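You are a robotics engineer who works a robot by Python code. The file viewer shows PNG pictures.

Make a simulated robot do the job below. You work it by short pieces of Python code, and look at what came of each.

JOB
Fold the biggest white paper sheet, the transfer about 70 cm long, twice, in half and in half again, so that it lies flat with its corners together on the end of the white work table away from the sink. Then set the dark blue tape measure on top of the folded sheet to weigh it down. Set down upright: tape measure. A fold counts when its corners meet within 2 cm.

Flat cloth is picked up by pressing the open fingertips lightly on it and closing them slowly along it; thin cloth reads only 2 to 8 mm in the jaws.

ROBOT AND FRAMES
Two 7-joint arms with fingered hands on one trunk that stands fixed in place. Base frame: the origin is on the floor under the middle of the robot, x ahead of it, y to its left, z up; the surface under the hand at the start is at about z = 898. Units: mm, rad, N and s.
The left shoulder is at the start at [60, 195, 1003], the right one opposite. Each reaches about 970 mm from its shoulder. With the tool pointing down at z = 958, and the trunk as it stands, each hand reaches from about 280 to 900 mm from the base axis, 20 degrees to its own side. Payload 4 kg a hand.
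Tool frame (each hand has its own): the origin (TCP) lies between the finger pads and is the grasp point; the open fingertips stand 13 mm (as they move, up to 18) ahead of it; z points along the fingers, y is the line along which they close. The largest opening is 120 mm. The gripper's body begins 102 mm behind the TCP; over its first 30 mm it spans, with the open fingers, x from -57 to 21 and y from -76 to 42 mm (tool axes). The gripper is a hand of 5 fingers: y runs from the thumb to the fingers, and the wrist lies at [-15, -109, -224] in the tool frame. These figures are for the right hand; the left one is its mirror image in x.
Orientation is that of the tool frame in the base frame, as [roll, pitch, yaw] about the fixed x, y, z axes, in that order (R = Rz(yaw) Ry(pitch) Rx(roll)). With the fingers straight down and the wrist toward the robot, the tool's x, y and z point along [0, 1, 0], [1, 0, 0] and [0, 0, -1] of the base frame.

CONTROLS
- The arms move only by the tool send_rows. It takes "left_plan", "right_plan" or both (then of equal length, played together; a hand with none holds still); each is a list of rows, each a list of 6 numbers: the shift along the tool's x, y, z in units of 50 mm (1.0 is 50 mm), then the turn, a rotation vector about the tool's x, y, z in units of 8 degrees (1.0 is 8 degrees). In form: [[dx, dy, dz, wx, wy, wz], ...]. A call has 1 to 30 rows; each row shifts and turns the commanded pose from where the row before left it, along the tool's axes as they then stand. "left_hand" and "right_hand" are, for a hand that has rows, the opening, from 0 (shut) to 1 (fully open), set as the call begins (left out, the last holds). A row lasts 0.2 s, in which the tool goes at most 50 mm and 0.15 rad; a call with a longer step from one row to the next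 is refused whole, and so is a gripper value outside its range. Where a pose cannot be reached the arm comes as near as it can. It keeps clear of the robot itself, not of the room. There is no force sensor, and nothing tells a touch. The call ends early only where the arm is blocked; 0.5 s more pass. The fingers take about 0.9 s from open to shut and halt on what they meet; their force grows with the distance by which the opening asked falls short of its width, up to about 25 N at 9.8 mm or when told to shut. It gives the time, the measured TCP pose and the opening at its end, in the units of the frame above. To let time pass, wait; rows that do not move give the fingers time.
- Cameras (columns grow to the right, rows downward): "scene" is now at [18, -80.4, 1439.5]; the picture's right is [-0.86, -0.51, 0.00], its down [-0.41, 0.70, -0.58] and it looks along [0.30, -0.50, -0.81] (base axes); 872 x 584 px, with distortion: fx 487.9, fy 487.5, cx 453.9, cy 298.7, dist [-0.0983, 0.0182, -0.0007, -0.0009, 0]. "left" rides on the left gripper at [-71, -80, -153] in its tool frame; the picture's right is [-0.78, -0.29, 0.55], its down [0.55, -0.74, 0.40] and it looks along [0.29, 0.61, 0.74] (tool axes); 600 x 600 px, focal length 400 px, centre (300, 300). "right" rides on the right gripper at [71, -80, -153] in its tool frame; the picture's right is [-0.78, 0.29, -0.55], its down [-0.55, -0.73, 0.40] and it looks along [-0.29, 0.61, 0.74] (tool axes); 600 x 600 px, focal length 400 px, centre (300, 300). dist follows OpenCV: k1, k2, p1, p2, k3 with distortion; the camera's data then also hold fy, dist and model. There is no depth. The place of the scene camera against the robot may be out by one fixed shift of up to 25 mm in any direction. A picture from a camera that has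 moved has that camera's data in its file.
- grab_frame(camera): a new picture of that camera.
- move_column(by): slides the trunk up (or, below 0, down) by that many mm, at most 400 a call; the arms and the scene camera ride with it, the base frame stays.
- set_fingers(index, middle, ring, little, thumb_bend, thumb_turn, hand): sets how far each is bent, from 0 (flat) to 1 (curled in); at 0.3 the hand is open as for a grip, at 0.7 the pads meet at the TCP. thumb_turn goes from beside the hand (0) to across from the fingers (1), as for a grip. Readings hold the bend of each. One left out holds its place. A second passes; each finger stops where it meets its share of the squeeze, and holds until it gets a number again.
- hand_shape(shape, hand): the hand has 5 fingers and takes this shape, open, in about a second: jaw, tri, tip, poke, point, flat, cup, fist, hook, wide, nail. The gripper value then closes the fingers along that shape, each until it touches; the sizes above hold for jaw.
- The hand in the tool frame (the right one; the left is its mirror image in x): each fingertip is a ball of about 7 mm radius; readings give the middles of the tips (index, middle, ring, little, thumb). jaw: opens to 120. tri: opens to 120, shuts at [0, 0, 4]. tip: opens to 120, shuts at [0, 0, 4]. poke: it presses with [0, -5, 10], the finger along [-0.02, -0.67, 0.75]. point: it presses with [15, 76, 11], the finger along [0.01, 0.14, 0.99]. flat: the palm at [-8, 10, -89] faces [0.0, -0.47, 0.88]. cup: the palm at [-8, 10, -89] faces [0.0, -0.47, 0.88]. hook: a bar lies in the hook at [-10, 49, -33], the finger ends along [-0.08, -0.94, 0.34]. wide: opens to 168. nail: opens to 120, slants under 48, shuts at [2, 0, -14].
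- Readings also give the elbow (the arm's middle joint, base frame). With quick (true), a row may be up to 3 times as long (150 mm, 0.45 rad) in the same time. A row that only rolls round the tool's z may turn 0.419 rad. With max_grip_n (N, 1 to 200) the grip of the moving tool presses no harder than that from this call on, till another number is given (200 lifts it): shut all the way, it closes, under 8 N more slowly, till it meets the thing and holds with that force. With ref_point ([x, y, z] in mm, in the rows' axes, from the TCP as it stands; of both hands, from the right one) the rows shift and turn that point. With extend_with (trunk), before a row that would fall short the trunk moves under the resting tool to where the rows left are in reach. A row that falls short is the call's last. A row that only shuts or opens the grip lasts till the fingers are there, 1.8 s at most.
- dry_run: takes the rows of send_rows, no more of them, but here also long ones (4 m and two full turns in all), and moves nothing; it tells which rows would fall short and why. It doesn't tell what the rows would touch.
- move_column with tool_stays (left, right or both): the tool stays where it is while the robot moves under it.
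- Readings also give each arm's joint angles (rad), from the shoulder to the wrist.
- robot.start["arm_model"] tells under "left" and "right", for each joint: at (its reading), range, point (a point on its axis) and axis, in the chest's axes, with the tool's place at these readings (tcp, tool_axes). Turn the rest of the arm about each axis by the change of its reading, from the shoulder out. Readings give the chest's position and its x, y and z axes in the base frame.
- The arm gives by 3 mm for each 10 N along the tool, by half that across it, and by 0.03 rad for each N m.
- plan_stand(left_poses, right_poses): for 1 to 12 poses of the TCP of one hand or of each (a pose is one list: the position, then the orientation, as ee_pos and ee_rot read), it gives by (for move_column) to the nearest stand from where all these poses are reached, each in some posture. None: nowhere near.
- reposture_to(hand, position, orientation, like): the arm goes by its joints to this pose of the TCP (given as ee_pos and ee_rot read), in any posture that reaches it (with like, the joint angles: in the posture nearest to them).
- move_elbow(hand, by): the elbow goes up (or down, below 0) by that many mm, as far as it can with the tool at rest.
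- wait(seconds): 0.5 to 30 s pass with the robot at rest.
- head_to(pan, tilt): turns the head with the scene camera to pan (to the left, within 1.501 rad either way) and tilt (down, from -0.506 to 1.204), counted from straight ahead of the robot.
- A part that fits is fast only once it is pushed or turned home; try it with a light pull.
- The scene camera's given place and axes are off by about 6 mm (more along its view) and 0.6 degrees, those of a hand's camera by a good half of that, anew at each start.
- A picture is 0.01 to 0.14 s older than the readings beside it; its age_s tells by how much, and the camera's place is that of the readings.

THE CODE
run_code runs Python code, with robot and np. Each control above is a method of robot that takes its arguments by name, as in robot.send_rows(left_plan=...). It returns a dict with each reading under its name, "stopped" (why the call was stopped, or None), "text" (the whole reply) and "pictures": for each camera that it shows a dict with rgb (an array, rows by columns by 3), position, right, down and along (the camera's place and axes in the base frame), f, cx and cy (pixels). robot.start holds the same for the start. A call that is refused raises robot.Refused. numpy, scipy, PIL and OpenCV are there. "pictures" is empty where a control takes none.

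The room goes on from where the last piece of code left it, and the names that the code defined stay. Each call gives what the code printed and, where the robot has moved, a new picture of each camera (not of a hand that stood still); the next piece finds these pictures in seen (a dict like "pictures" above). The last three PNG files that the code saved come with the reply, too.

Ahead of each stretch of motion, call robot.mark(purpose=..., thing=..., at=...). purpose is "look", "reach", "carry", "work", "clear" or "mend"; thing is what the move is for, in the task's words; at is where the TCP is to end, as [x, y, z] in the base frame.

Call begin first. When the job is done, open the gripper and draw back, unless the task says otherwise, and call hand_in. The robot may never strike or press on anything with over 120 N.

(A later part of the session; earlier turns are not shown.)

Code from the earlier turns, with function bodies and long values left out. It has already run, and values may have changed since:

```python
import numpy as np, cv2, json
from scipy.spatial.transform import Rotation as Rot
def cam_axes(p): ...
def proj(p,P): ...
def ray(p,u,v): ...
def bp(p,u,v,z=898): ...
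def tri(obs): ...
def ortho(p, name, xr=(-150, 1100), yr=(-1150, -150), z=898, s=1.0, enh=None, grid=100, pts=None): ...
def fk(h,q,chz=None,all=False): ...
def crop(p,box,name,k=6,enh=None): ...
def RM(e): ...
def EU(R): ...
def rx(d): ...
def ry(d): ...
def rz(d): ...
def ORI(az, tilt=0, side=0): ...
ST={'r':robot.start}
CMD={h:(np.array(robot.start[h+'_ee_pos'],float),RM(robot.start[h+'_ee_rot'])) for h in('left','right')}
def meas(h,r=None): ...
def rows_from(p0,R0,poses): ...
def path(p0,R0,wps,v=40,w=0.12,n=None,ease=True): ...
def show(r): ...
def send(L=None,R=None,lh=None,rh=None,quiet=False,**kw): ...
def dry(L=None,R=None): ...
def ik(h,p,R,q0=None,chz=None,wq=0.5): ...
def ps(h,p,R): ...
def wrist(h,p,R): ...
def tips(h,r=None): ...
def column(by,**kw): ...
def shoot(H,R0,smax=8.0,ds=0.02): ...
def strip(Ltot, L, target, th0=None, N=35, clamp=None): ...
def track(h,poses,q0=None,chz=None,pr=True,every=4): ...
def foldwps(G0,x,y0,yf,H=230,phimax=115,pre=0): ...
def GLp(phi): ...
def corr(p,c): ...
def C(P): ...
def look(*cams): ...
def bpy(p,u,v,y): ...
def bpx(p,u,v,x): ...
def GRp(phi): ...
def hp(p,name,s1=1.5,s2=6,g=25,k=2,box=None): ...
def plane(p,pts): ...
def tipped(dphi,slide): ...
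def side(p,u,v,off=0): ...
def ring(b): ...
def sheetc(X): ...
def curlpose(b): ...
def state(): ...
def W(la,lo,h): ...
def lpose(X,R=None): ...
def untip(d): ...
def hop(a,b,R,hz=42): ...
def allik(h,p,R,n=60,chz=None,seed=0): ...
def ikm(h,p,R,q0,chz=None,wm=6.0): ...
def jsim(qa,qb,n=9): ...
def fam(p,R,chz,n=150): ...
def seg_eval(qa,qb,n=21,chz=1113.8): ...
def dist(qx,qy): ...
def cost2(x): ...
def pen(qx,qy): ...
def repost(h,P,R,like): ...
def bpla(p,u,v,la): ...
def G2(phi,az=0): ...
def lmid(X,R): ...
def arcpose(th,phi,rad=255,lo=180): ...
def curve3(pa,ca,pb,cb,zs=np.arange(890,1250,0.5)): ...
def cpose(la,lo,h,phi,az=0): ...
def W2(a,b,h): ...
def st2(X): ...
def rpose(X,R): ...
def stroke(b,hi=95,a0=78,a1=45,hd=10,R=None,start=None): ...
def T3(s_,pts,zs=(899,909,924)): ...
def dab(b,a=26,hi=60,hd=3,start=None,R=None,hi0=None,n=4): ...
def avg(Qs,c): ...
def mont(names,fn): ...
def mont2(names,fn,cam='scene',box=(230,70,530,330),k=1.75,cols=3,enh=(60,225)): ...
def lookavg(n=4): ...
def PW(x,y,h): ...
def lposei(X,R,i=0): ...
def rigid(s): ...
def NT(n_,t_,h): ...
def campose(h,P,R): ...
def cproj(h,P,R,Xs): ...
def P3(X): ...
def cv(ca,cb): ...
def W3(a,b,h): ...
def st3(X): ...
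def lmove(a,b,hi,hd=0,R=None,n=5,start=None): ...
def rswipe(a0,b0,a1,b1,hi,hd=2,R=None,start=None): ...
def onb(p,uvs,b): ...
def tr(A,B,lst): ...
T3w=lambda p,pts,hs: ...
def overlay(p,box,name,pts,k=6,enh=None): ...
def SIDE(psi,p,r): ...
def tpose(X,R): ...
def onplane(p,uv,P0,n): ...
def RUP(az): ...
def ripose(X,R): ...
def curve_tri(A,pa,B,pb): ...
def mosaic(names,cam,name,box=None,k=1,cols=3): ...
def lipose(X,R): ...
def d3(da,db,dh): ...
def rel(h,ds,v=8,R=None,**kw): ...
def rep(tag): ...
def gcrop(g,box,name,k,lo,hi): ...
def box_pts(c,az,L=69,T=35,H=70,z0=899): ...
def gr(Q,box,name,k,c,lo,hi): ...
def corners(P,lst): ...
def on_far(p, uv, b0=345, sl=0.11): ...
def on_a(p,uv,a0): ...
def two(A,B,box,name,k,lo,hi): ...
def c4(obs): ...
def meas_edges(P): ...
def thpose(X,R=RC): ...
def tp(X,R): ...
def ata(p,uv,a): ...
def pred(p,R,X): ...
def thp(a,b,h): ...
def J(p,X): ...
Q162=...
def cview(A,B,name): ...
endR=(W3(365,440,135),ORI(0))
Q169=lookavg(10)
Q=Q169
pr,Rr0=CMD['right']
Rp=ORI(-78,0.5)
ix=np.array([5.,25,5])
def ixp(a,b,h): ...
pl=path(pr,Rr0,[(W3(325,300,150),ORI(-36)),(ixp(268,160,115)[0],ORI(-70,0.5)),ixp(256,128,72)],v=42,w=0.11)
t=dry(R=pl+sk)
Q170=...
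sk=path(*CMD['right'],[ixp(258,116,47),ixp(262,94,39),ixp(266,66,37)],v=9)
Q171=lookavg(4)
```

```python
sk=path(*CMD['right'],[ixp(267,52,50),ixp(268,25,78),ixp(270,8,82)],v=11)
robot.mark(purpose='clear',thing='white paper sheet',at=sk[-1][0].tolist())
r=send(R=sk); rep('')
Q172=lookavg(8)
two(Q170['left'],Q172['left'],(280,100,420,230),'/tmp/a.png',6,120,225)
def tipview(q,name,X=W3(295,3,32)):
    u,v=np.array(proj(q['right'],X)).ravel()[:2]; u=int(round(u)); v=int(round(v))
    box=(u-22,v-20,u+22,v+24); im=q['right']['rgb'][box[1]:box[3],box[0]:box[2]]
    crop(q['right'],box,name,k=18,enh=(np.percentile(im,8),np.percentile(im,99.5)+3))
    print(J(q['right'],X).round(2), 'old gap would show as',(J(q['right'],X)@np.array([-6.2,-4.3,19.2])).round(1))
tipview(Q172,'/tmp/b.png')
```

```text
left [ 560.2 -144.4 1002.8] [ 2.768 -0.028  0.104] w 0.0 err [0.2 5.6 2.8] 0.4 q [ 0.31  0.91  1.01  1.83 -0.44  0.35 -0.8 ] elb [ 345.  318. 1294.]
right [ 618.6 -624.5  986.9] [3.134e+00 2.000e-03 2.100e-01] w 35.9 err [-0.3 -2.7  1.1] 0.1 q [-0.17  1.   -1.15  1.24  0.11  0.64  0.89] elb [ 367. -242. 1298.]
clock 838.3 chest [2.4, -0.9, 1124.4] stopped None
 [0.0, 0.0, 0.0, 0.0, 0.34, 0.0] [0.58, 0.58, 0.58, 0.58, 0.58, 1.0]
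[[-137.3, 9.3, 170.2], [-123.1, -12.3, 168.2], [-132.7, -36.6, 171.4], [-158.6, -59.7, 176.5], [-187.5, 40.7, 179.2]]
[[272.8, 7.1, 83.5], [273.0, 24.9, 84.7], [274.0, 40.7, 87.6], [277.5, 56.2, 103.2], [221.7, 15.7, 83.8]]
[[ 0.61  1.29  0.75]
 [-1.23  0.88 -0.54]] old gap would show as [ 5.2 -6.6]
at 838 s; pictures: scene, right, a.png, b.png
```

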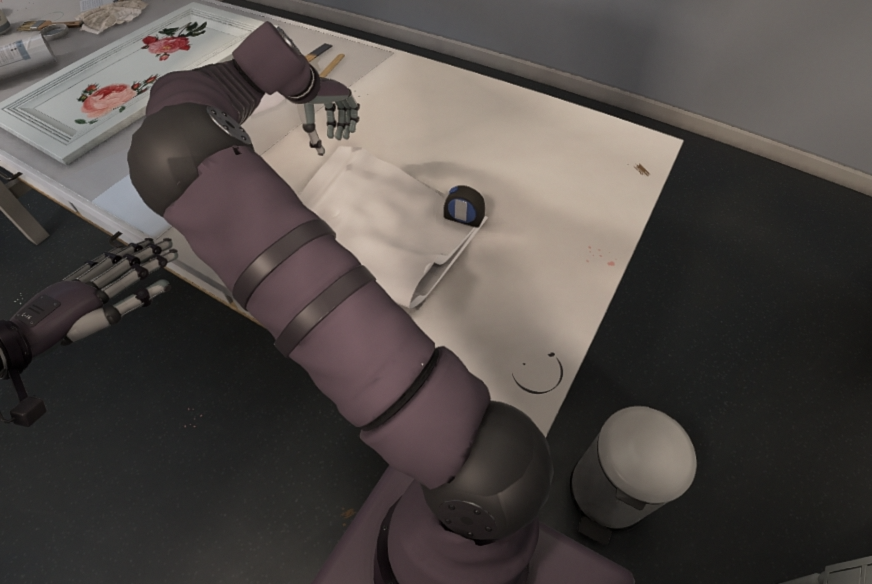

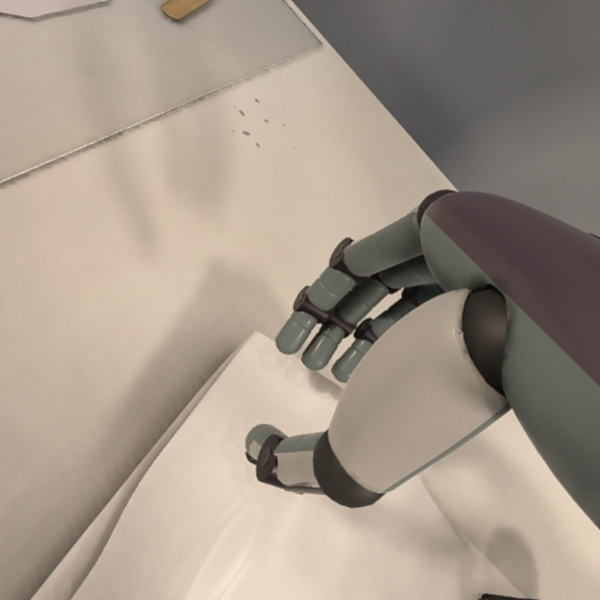

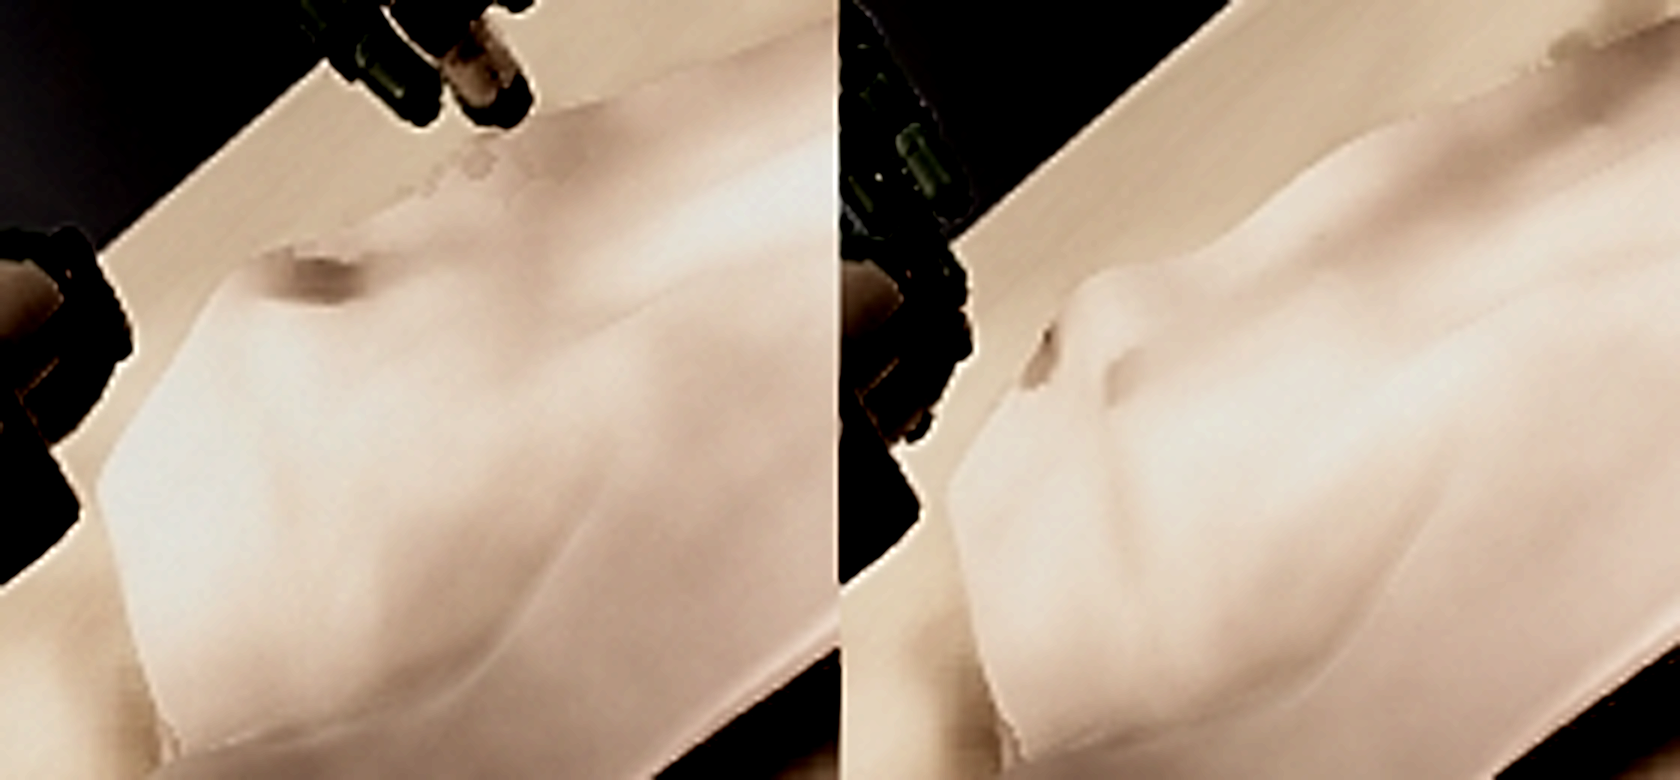

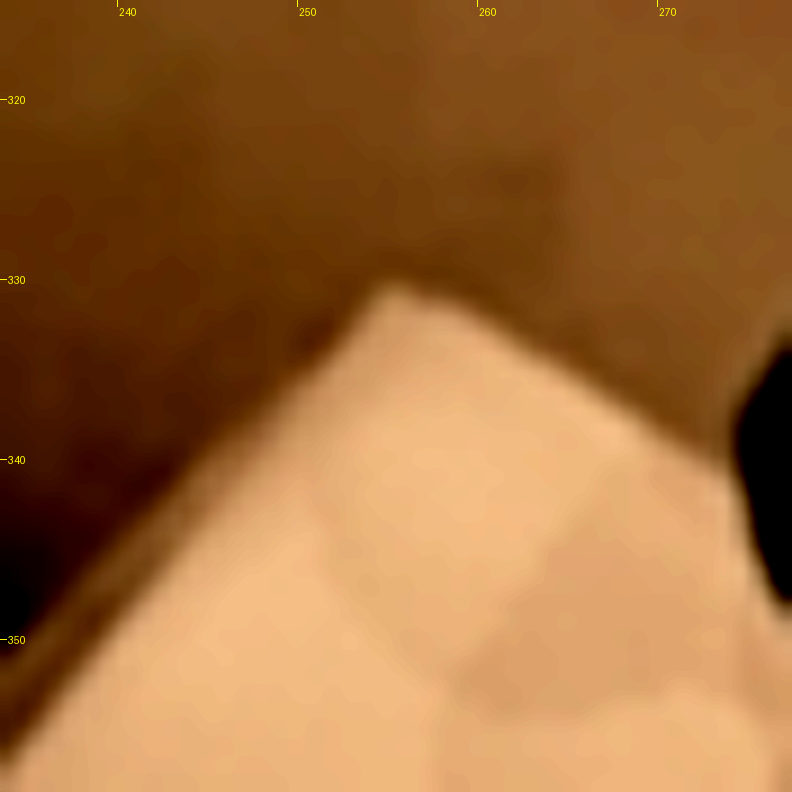

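```python
Rp=ORI(-92,0.5)
sk=path(*CMD['right'],[ixp(280,0,68)],v=10,w=0.09)
print(dry(R=sk)[:40])
robot.mark(purpose='reach',thing='white paper sheet',at=sk[-1][0].tolist())
r=send(R=sk); rep('')
Q173=lookavg(10)
tipview(Q173,'/tmp/b.png')
```

```text
every row is in reach
right fingertips a
left [ 560.2 -144.5 1002.8] [ 2.768 -0.028  0.104] w 0.0 err [0.2 5.5 2.8] 0.4 q [ 0.31  0.91  1.01  1.84 -0.44  0.35 -0.8 ] elb [ 345.  318. 1294.]
right [ 633.4 -630.5  971.6] [ 3.134e+00  3.000e-03 -3.100e-02] w 35.9 err [-1.1 -2.  -0.2] 0.3 q [-0.08  1.13 -1.17  1.03  0.11  0.86  1.15] elb [ 387. -248. 1250.]
clock 839.4 chest [2.6, -1.0, 1124.4] stopped None
 [0.0, 0.0, 0.0, 0.0, 0.34, 0.0] [0.58, 0.58, 0.58, 0.58, 0.58, 1.0]
[[-137.2, 9.3, 170.2], [-123.0, -12.3, 168.2], [-132.6, -36.6, 171.4], [-158.5, -59.7, 176.5], [-187.4, 40.7, 179.2]]
[[282.4, -0.3, 68.2], [278.3, 17.1, 69.4], [275.5, 32.7, 72.4], [275.2, 48.5, 87.9], [230.7, -4.1, 68.5]]
[[ 0.28  1.47  0.83]
 [-1.52  0.58 -0.55]] old gap would show as [ 7.9 -3.6]
at 839 s; pictures: scene, right, b.png
```

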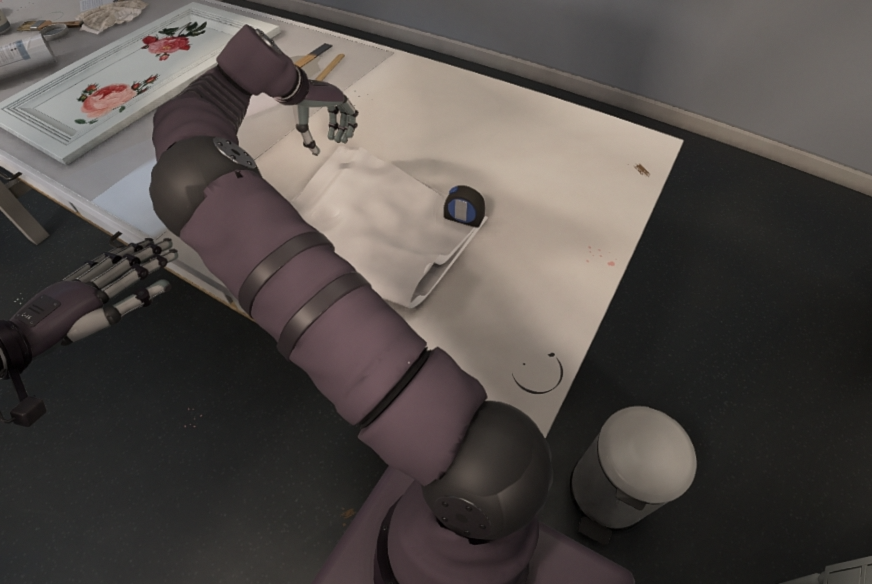

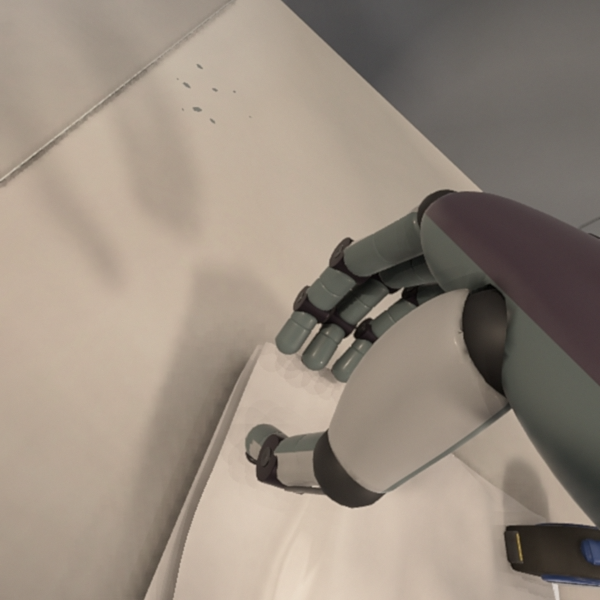

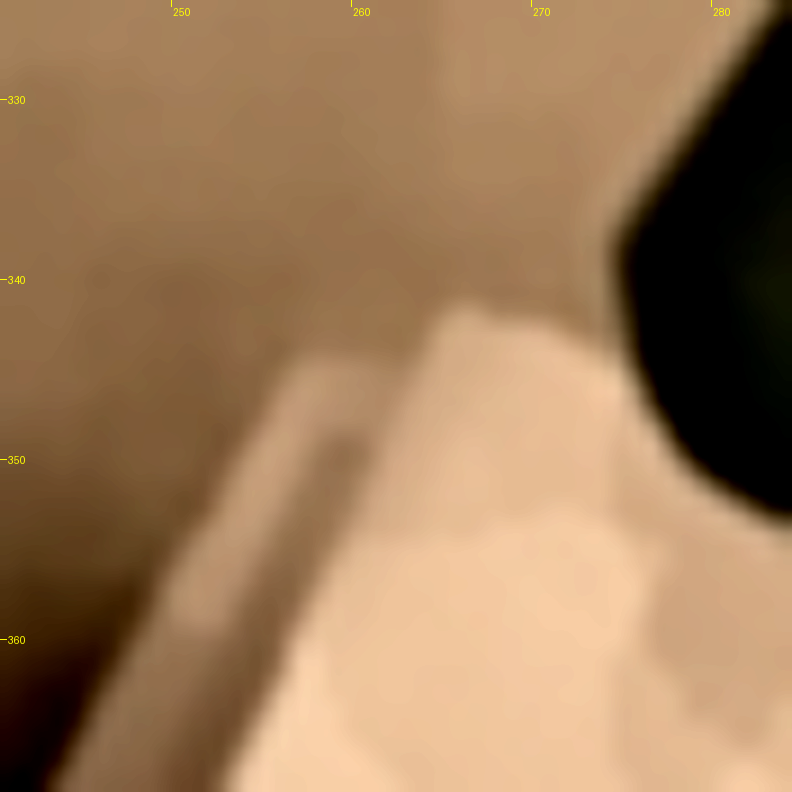

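```python
r=ST['r']
for h in ('left','right'):
    p,R=meas(h); print(h,r[h+'_bend'],((np.array(r[h+'_fingertips'])-p)@R).round(1).tolist())
A,B=Q172['right'],Q173['right']
tr(B,Q173['left'],[('top tip',(265.3,340.8),(297.5,180))])
T3w(B,[('top',(265.3,340.8))],[36,38,40,42]); T3w(B,[('bot',(256.8,344.2)),('bot spine',(225,415)),('bot spine2',(190,500))],[15,18,21,24])
for az,tl in ((0,12),(0,20),(-15,12),(-15,20)):
    Rp=ORI(az,tl); v=np.array([6.,19,5])
    print(az,tl,(Rp@np.array([0,-40,0.]))[2].round(1),robot.plan_stand(right_poses=[list(W3(280,-20,8)-Rp@v)+list(Rot.from_matrix(Rp).as_euler('xyz'))])['text'][:150])
```

```text
left [0.0, 0.0, 0.0, 0.0, 0.34, 0.0] [[-570.3, -666.9, 826.9], [-546.6, -672.4, 817.8], [-524.3, -663.8, 828.8], [-505.9, -644.9, 852.0], [-609.7, -641.7, 864.3]]
right [0.58, 0.58, 0.58, 0.58, 0.58, 1.0] [[-643.8, -643.4, 964.1], [-661.6, -642.5, 965.3], [-677.5, -642.4, 968.3], [-693.1, -645.1, 983.8], [-649.0, -591.8, 965.2]]
top tip [297.5   5.7  36.8] [[6.7, -0.3], [-0.7, 2.3]]
top [[296.0, 2.0, 36.0], [295.0, 1.0, 38.0], [294.0, -0.0, 40.0], [293.0, -1.0, 42.0]]
bot [[303.0, 6.0, 15.0], [302.0, 5.0, 18.0], [300.0, 4.0, 21.0], [298.0, 2.0, 24.0]]
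bot spine [[255.0, -4.0, 15.0], [254.0, -5.0, 18.0], [253.0, -7.0, 21.0], [252.0, -8.0, 24.0]]
bot spine2 [[211.0, -12.0, 15.0], [211.0, -14.0, 18.0], [210.0, -14.0, 21.0], [210.0, -16.0, 24.0]]
0 12 -8.3 by: 0.0
0 20 -13.7 by: 0.0
-15 12 -8.3 by: 0.0
-15 20 -13.7 by: 0.0
at 839 s; pictures: scene
```

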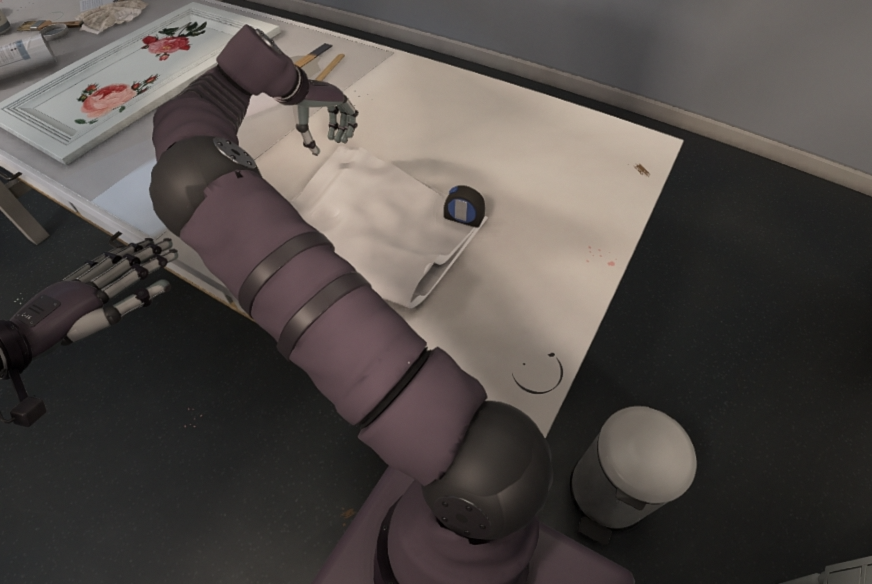

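```python
r=ST['r']
for h in ('left','right'): print(h,r[h+'_bend'],r[h+'_fingertips'])
print(robot.start['left_fingertips'] if 'left_fingertips' in robot.start else '')
pr,Rr0=CMD['right']
for az,tl in ((0,0),(0,-10),(0,-20),(0,-30),(-15,-20),(-15,-30),(-15,-40),(-30,-40)):
    Rp=ORI(az,tl); v=np.array([6.,19,5])
    pl=path(pr,Rr0,[(W3(280,-10,90)-Rp@v,Rp),(W3(280,-10,7)-Rp@v,Rp)],v=40)
    print(az,tl,(Rp@np.array([0,-40,0.]))[2].round(1),dry(R=pl)[:170].split('\n')[0])
```

```text
left [0.0, 0.0, 0.0, 0.0, 0.34, 0.0] [[-11.7, 116.7, -26.0], [10.8, 127.5, -18.9], [34.4, 117.9, -25.4], [55.8, 93.9, -39.6], [-46.3, 75.7, -52.7]]
right [0.58, 0.58, 0.58, 0.58, 0.58, 1.0] [[6.7, 25.3, 4.6], [-11.1, 24.9, 3.4], [-27.0, 25.3, 0.5], [-42.6, 28.4, -15.0], [-0.1, -26.1, 3.9]]
[[-6.5, 67.2, 5.4], [11.4, 66.9, 5.4], [27.9, 68.0, -0.4], [43.2, 69.1, -17.9], [-0.5, -66.3, 1.6]]
0 0 -0.0 every row is in reach
0 -10 6.9 every row is in reach
0 -20 13.7 right hand would fall short: row 14 (row 14: the arm is stretched; short by 1.0 mm and 0.122 rad; no clear posture reaches the last pose from here; it does with the tool 
0 -30 20.0 right hand would fall short: row 11, 12, 13, 14, 15, 16 (row 11: the arm is stretched; short by 2.0 mm and 0.052 rad; no clear posture reaches the last pose from here; it
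-15 -20 13.7 right hand would fall short: row 13 (row 13: the arm is stretched; short by 6.0 mm and 0.017 rad; another posture of the arm reaches the last pose; with extend_with the r
-15 -30 20.0 right hand would fall short: row 9, 10, 11, 12, 13 (row 9: the arm is stretched; short by 1.0 mm and 0.105 rad; no clear posture reaches the last pose from here; it does 
-15 -40 25.7 right hand would fall short: row 8, 9, 10, 11, 12, 13, 14, 15, 16 (row 8: the arm is stretched; short by 3.0 mm and 0.122 rad; no clear posture reaches the last pose from
-30 -40 25.7 right hand would fall short: row 7, 8, 9, 10, 11, 12, 13 (row 7: the arm is stretched; short by 3.0 mm and 0.105 rad; no clear posture reaches the last pose from here; it
at 839 s; pictures: scene
```

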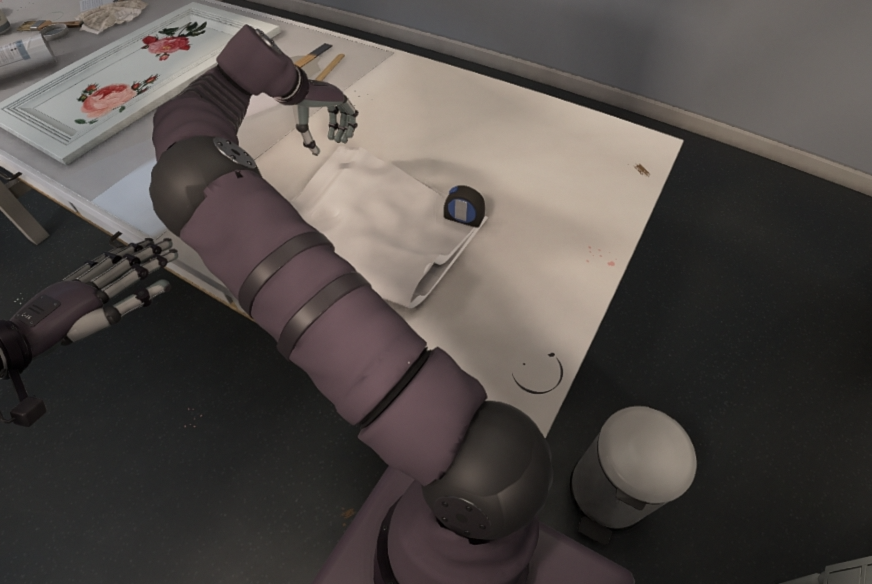

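```python
pr,Rr0=CMD['right']
Rp=ORI(0,-10); ix=np.array([6.7,23,4.8])
def ixp(a,b,h): return (W3(a,b,h)-Rp@ix,Rp)
pl=path(pr,Rr0,[(W3(265,0,105),ORI(-72,-2)),(W3(272,0,108),ORI(-30,-7)),ixp(282,-24,72)],v=25,w=0.125)
pl2=pl+path(*pl[-1],[ixp(282,-24,7),ixp(278,3,7)],v=20)
t=dry(R=pl2); print(len(pl),t[:200])
if 'every row' in t:
    robot.mark(purpose='reach',thing='white paper sheet',at=ixp(278,2,8)[0].tolist())
    r=send(R=pl)
    r=robot.set_fingers(index=0.6,middle=0.6,ring=0.6,little=0.5,thumb_bend=0.15,hand='right'); ST['r']=r
    rep(''); print(r['right_fingertips'])
    Q174=lookavg(3)
```

```text
14 every row is in reach
right fingertips at the last pose, as now bent (base frame): [[637.0, -655.0, 906.0], [638.0, -672.0, 907.0], [639.0, -688.0, 911.0], [644.0, -703.0, 925.0], [587.0, -661.0, 916.
left [ 560.2 -144.5 1002.8] [ 2.768 -0.028  0.104] w 0.0 err [0.2 5.5 2.8] 0.4 q [ 0.31  0.91  1.01  1.83 -0.44  0.36 -0.8 ] elb [ 345.  318. 1294.]
right [ 641.4 -658.8  980.7] [-2.966e+00 -1.000e-03  1.575e+00] w 35.9 err [ 0.6 -0.6  1. ] 0.3 q [ 0.56  0.98 -0.13  0.45  0.12  1.14 -0.7 ] elb [ 324. -410. 1226.]
clock 843.5 chest [2.2, -1.4, 1124.4] stopped None
 [0.0, 0.0, 0.0, 0.0, 0.34, 0.0] [0.6, 0.6, 0.6, 0.5, 0.37, 1.0]
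[[-137.1, 9.3, 170.2], [-122.9, -12.3, 168.2], [-132.5, -36.5, 171.4], [-158.4, -59.7, 176.5], [-187.3, 40.7, 179.2]]
[[283.6, -22.8, 72.6], [300.2, -21.7, 73.2], [316.5, -19.9, 78.4], [334.7, -36.9, 90.1], [281.0, 53.5, 87.1]]
[[5.6, 21.6, 5.6], [-11.0, 23.2, 4.7], [-27.3, 23.3, -0.6], [-42.4, 40.8, -15.6], [-4.8, -55.4, 4.5]]
at 845 s; pictures: scene, right
```

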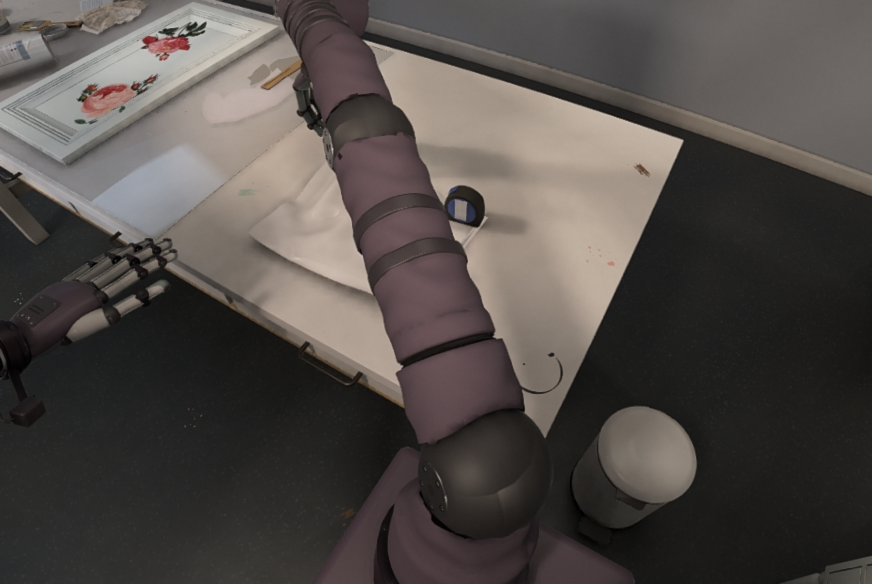

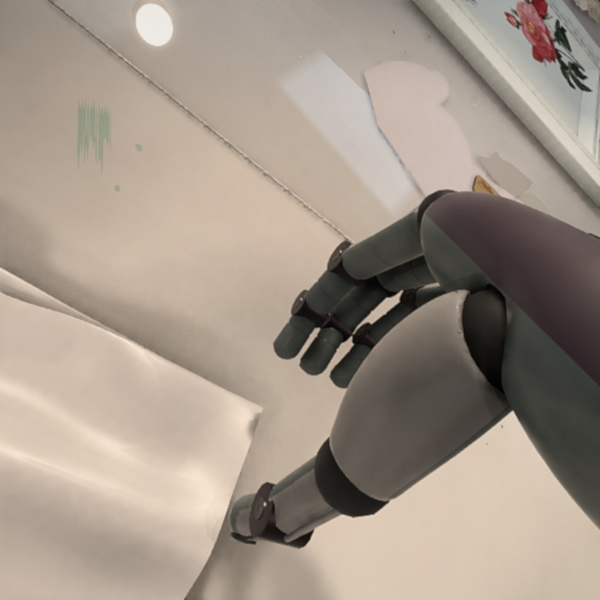

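```python
pr,Rr0=CMD['right']
pl=path(pr,Rr0,[ixp(273,-24,45),ixp(272,-22,9)],v=12)
r=send(R=pl); rep(''); print(r['right_fingertips'])
Q175=lookavg(4)
crop(Q175['right'],(180,270,400,480),'/tmp/a.png',k=4,enh=(30,220))
crop(Q175['left'],(260,120,400,240),'/tmp/b.png',k=6,enh=(30,225))
```

```text
left [ 560.1 -144.6 1002.8] [ 2.768 -0.028  0.104] w 0.0 err [0.1 5.4 2.8] 0.4 q [ 0.31  0.91  1.01  1.83 -0.44  0.36 -0.8 ] elb [ 345.  318. 1294.]
right [ 637.2 -651.9  918.2] [-2.966e+00 -1.000e-03  1.573e+00] w 84.2 err [ 0.1 -3.2  1.5] 0.2 q [ 0.55  0.96 -0.16  0.66  0.17  0.95 -0.75] elb [ 323. -414. 1229.]
clock 847.0 chest [3.9, -1.2, 1124.6] stopped None
 [0.0, 0.0, 0.0, 0.0, 0.34, 0.0] [0.6, 0.6, 0.6, 0.5, 0.11, 1.0]
[[-137.1, 9.4, 170.2], [-122.9, -12.2, 168.2], [-132.5, -36.4, 171.4], [-158.5, -59.6, 176.5], [-187.3, 40.8, 179.2]]
[[275.9, -19.9, 9.9], [292.5, -18.7, 10.5], [308.8, -16.9, 15.7], [327.1, -33.9, 27.4], [273.5, 75.6, 36.2]]
[[5.6, 21.6, 5.6], [-11.0, 23.2, 4.7], [-27.3, 23.3, -0.6], [-42.4, 40.8, -15.6], [-8.4, -76.0, -3.8]]
at 847 s; pictures: scene, right, a.png, b.png
```

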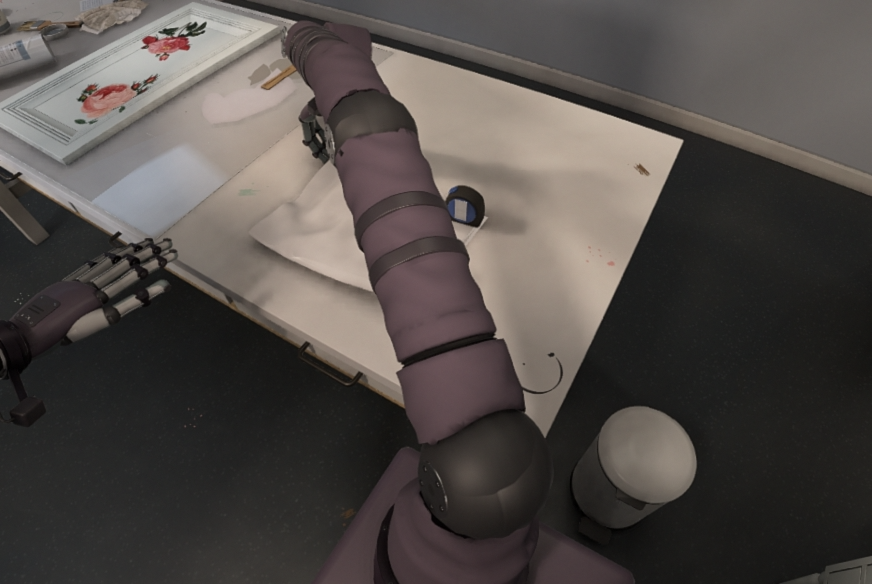

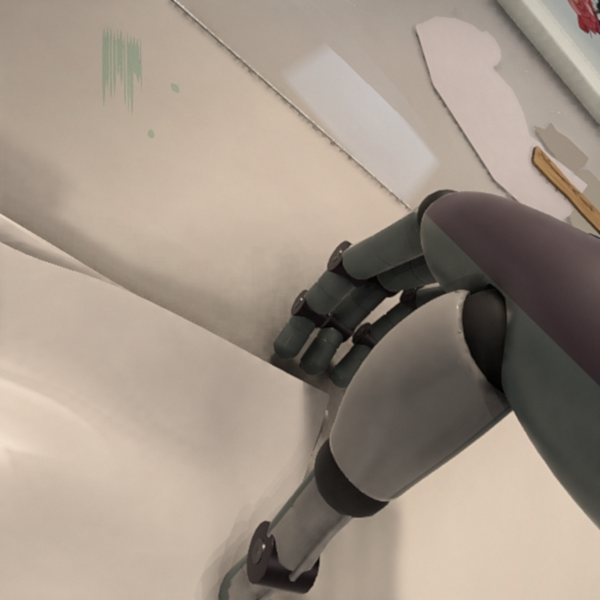

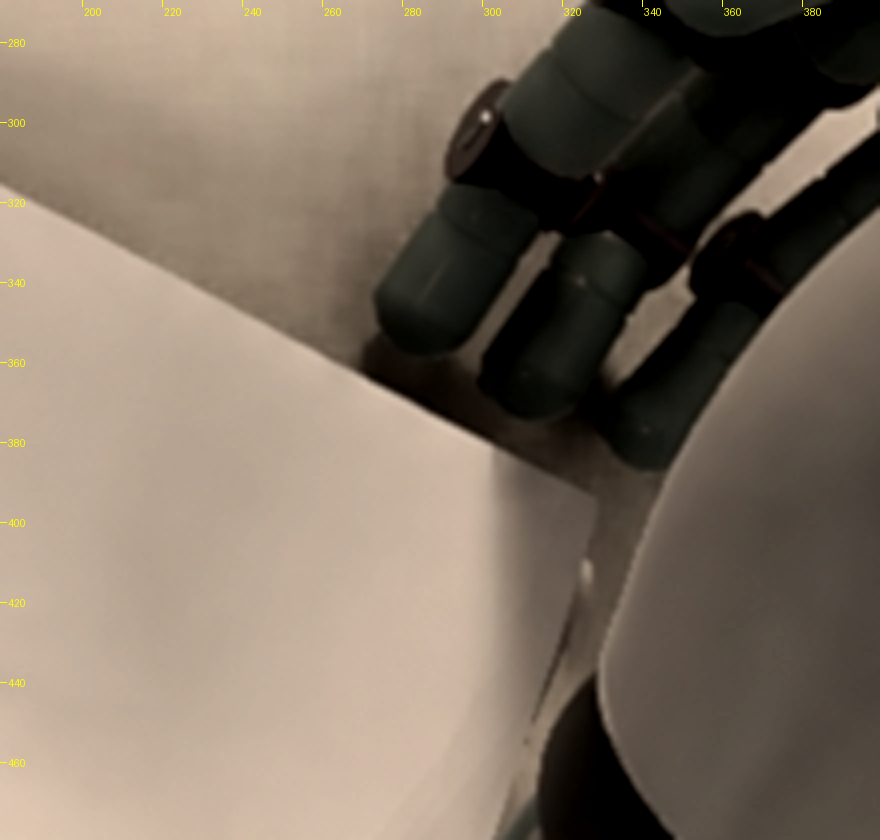

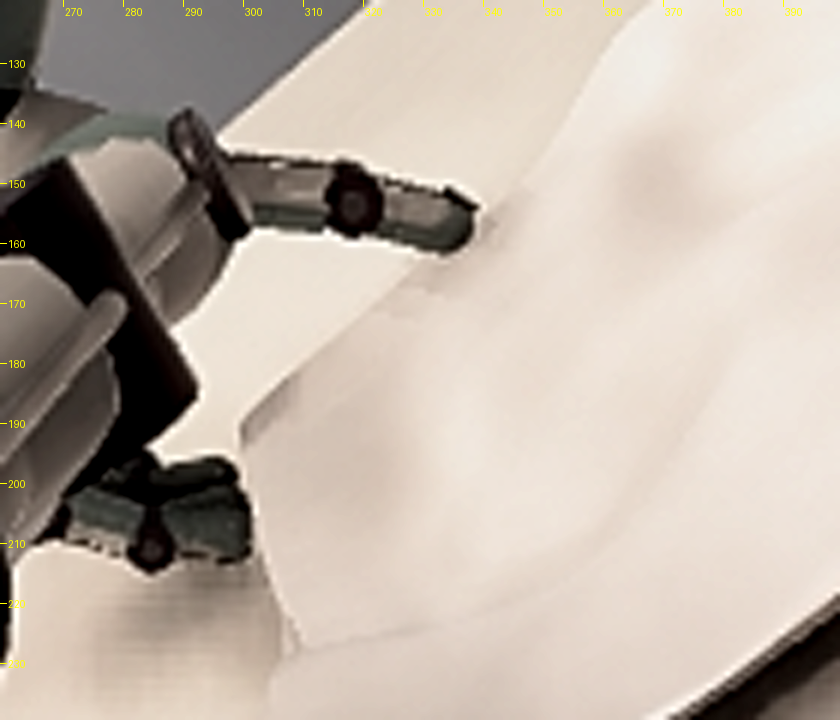

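```python
robot.mark(purpose='work',thing='white paper sheet',at=(CMD['right'][0]+d3(-5,22,-2.5)).tolist())
r=send(R=rel('right',[(-1,4,-2.5),(-5,22,-2.5)],v=5)); rep('')
Q176=lookavg(4)
crop(Q176['right'],(180,270,400,480),'/tmp/a.png',k=4,enh=(30,220))
crop(Q176['left'],(260,120,400,240),'/tmp/b.png',k=6,enh=(30,225))
```

```text
left [ 560.1 -144.6 1002.8] [ 2.768 -0.028  0.104] w 0.0 err [0.1 5.4 2.8] 0.4 q [ 0.31  0.91  1.01  1.83 -0.44  0.36 -0.8 ] elb [ 345.  318. 1294.]
right [ 614.8 -649.8  914.8] [-2.966e+00 -1.000e-03  1.575e+00] w 84.5 err [ 0.3 -2.2  0.6] 0.3 q [ 0.56  0.86 -0.17  0.84  0.2   0.87 -0.8 ] elb [ 306. -413. 1262.]
clock 849.5 chest [3.9, -1.3, 1124.6] stopped None
 [0.0, 0.0, 0.0, 0.0, 0.34, 0.0] [0.6, 0.6, 0.6, 0.5, 0.17, 1.0]
[[-137.1, 9.4, 170.2], [-122.9, -12.2, 168.2], [-132.5, -36.4, 171.4], [-158.5, -59.6, 176.5], [-187.3, 40.8, 179.2]]
[[269.9, 1.8, 6.5], [286.5, 2.9, 7.1], [302.8, 4.7, 12.3], [321.0, -12.3, 24.0], [267.7, 97.3, 32.8]]
at 850 s; pictures: scene, right, a.png, b.png
```

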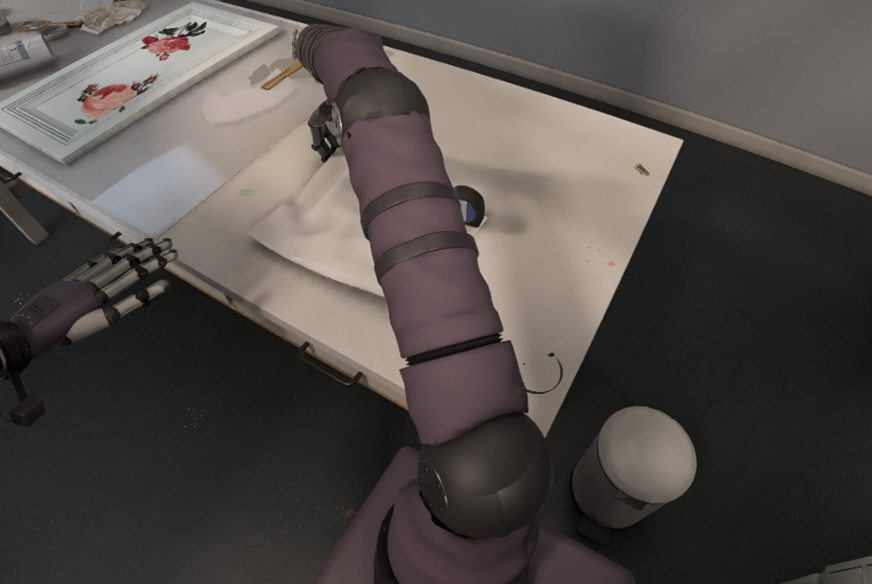

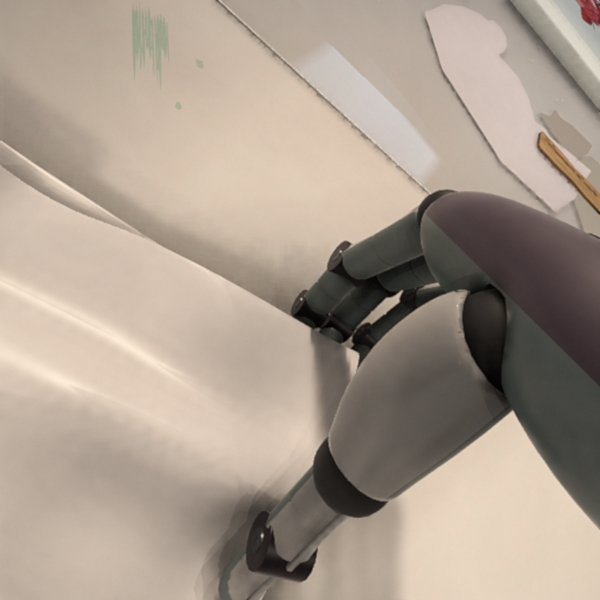

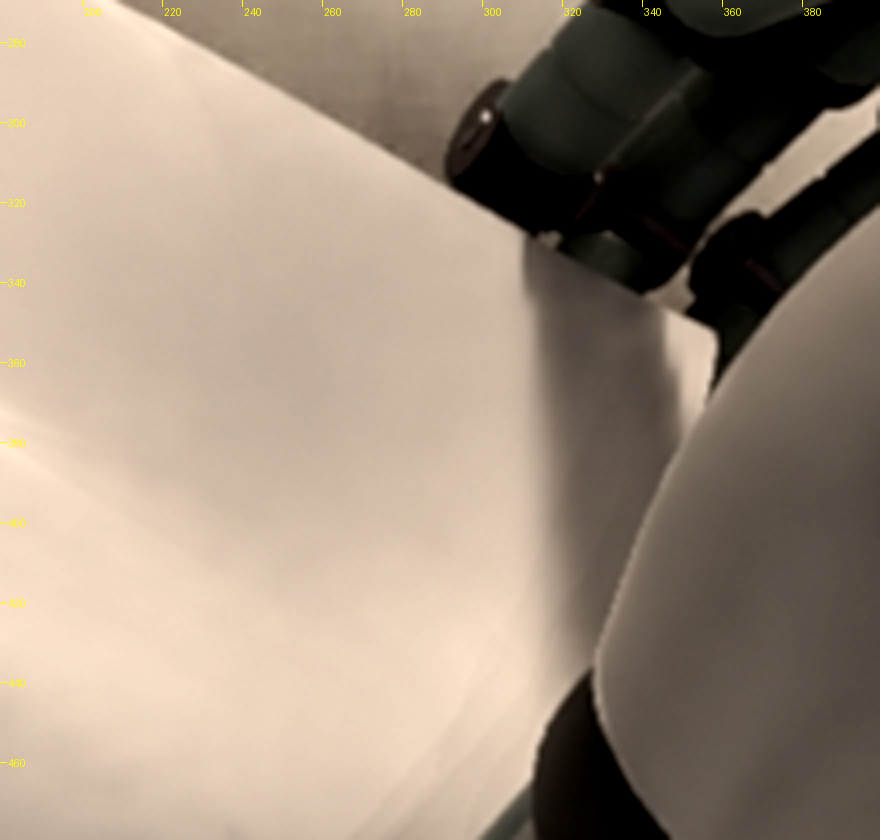

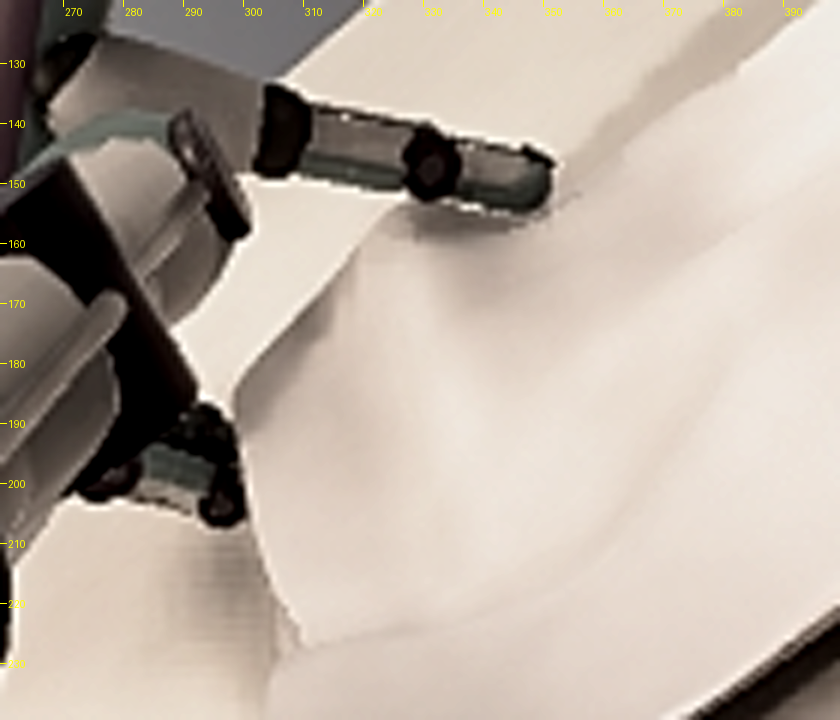

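```python
r=robot.set_fingers(thumb_bend=0.55,hand='right'); ST['r']=r
rep(''); print(r['right_fingertips'])
Q177=lookavg(4)
crop(Q177['right'],(180,270,400,520),'/tmp/a.png',k=4,enh=(30,220))
crop(Q177['left'],(260,120,400,240),'/tmp/b.png',k=6,enh=(30,225))
```

```text
[0.0, 0.0, 0.0, 0.0, 0.34, 0.0] [0.6, 0.6, 0.6, 0.5, 0.37, 1.0]
[[-137.1, 9.4, 170.2], [-122.9, -12.2, 168.2], [-132.5, -36.4, 171.4], [-158.5, -59.6, 176.5], [-187.3, 40.8, 179.2]]
[[270.7, 3.3, 6.8], [287.4, 4.4, 7.4], [303.6, 6.2, 12.6], [321.9, -10.8, 24.3], [267.9, 75.9, 21.3]]
[[5.6, 21.6, 5.6], [-11.0, 23.2, 4.7], [-27.3, 23.3, -0.6], [-42.4, 40.8, -15.6], [-3.9, -51.9, 3.9]]
at 852 s; pictures: scene, right, a.png, b.png
```

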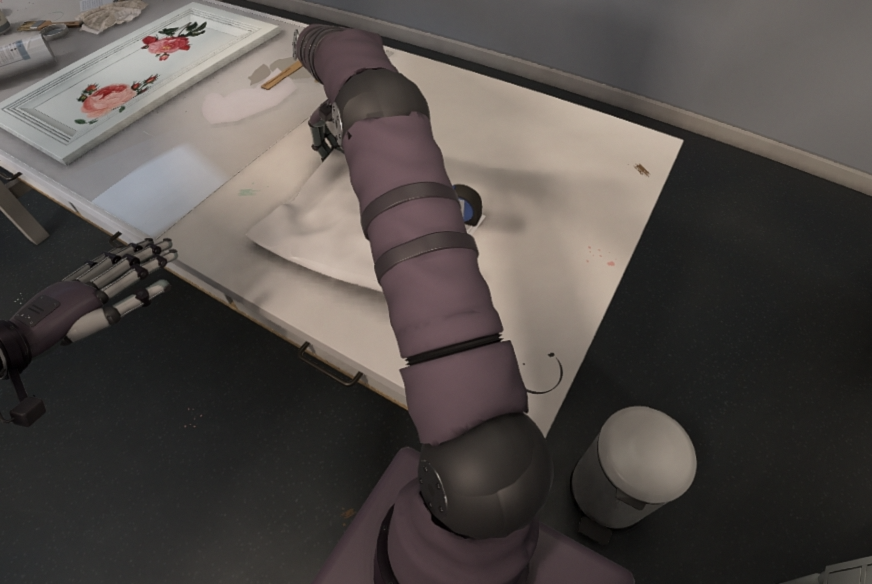

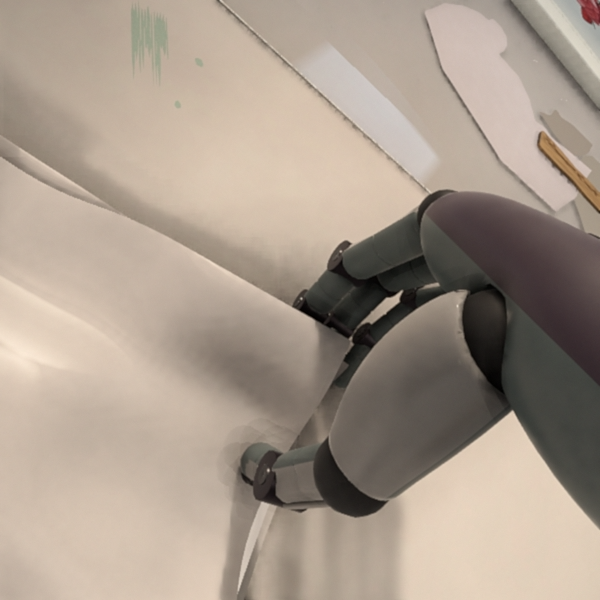

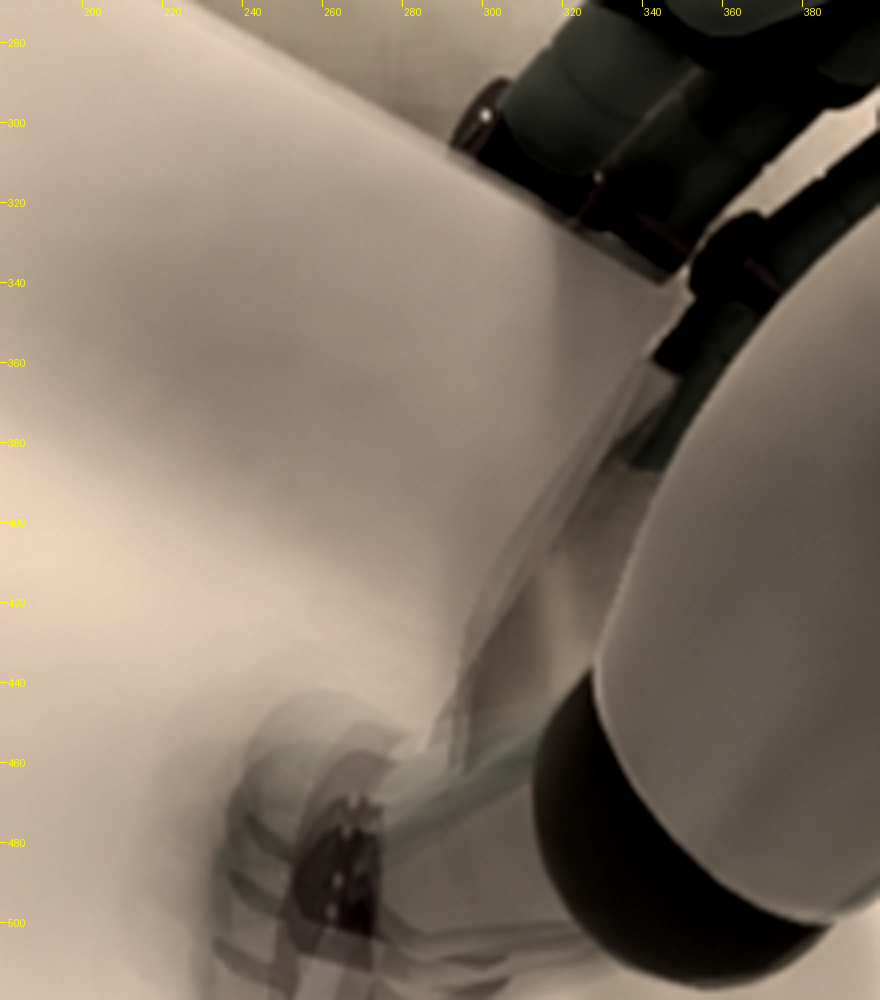

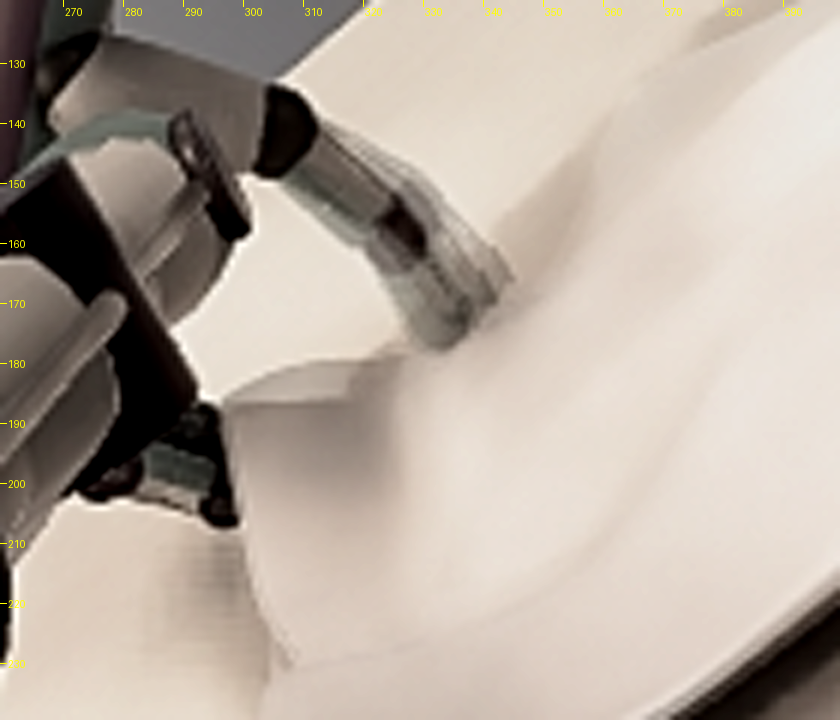

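```python
r=robot.wait(seconds=0.5); ST['r']=r
rep(''); print(r['right_fingertips'])
Q177=lookavg(4)
crop(Q177['right'],(180,270,400,520),'/tmp/a.png',k=4,enh=(30,220))
crop(Q177['left'],(260,120,400,240),'/tmp/b.png',k=6,enh=(30,225))
two(Q176['left'],Q177['left'],(420,0,600,130),'/tmp/c.png',5,30,225)
```

```text
[0.0, 0.0, 0.0, 0.0, 0.34, 0.0] [0.6, 0.6, 0.6, 0.5, 0.55, 1.0]
[[-137.1, 9.3, 170.2], [-122.9, -12.3, 168.2], [-132.5, -36.5, 171.4], [-158.4, -59.7, 176.5], [-187.3, 40.7, 179.2]]
[[270.6, 2.9, 6.8], [287.3, 4.0, 7.4], [303.5, 5.7, 12.6], [321.8, -11.3, 24.3], [268.5, 54.4, 18.3]]
[[5.6, 21.6, 5.6], [-11.0, 23.2, 4.7], [-27.3, 23.3, -0.6], [-42.4, 40.8, -15.6], [-1.0, -30.8, 3.2]]
at 853 s; pictures: scene, a.png, b.png, c.png
```

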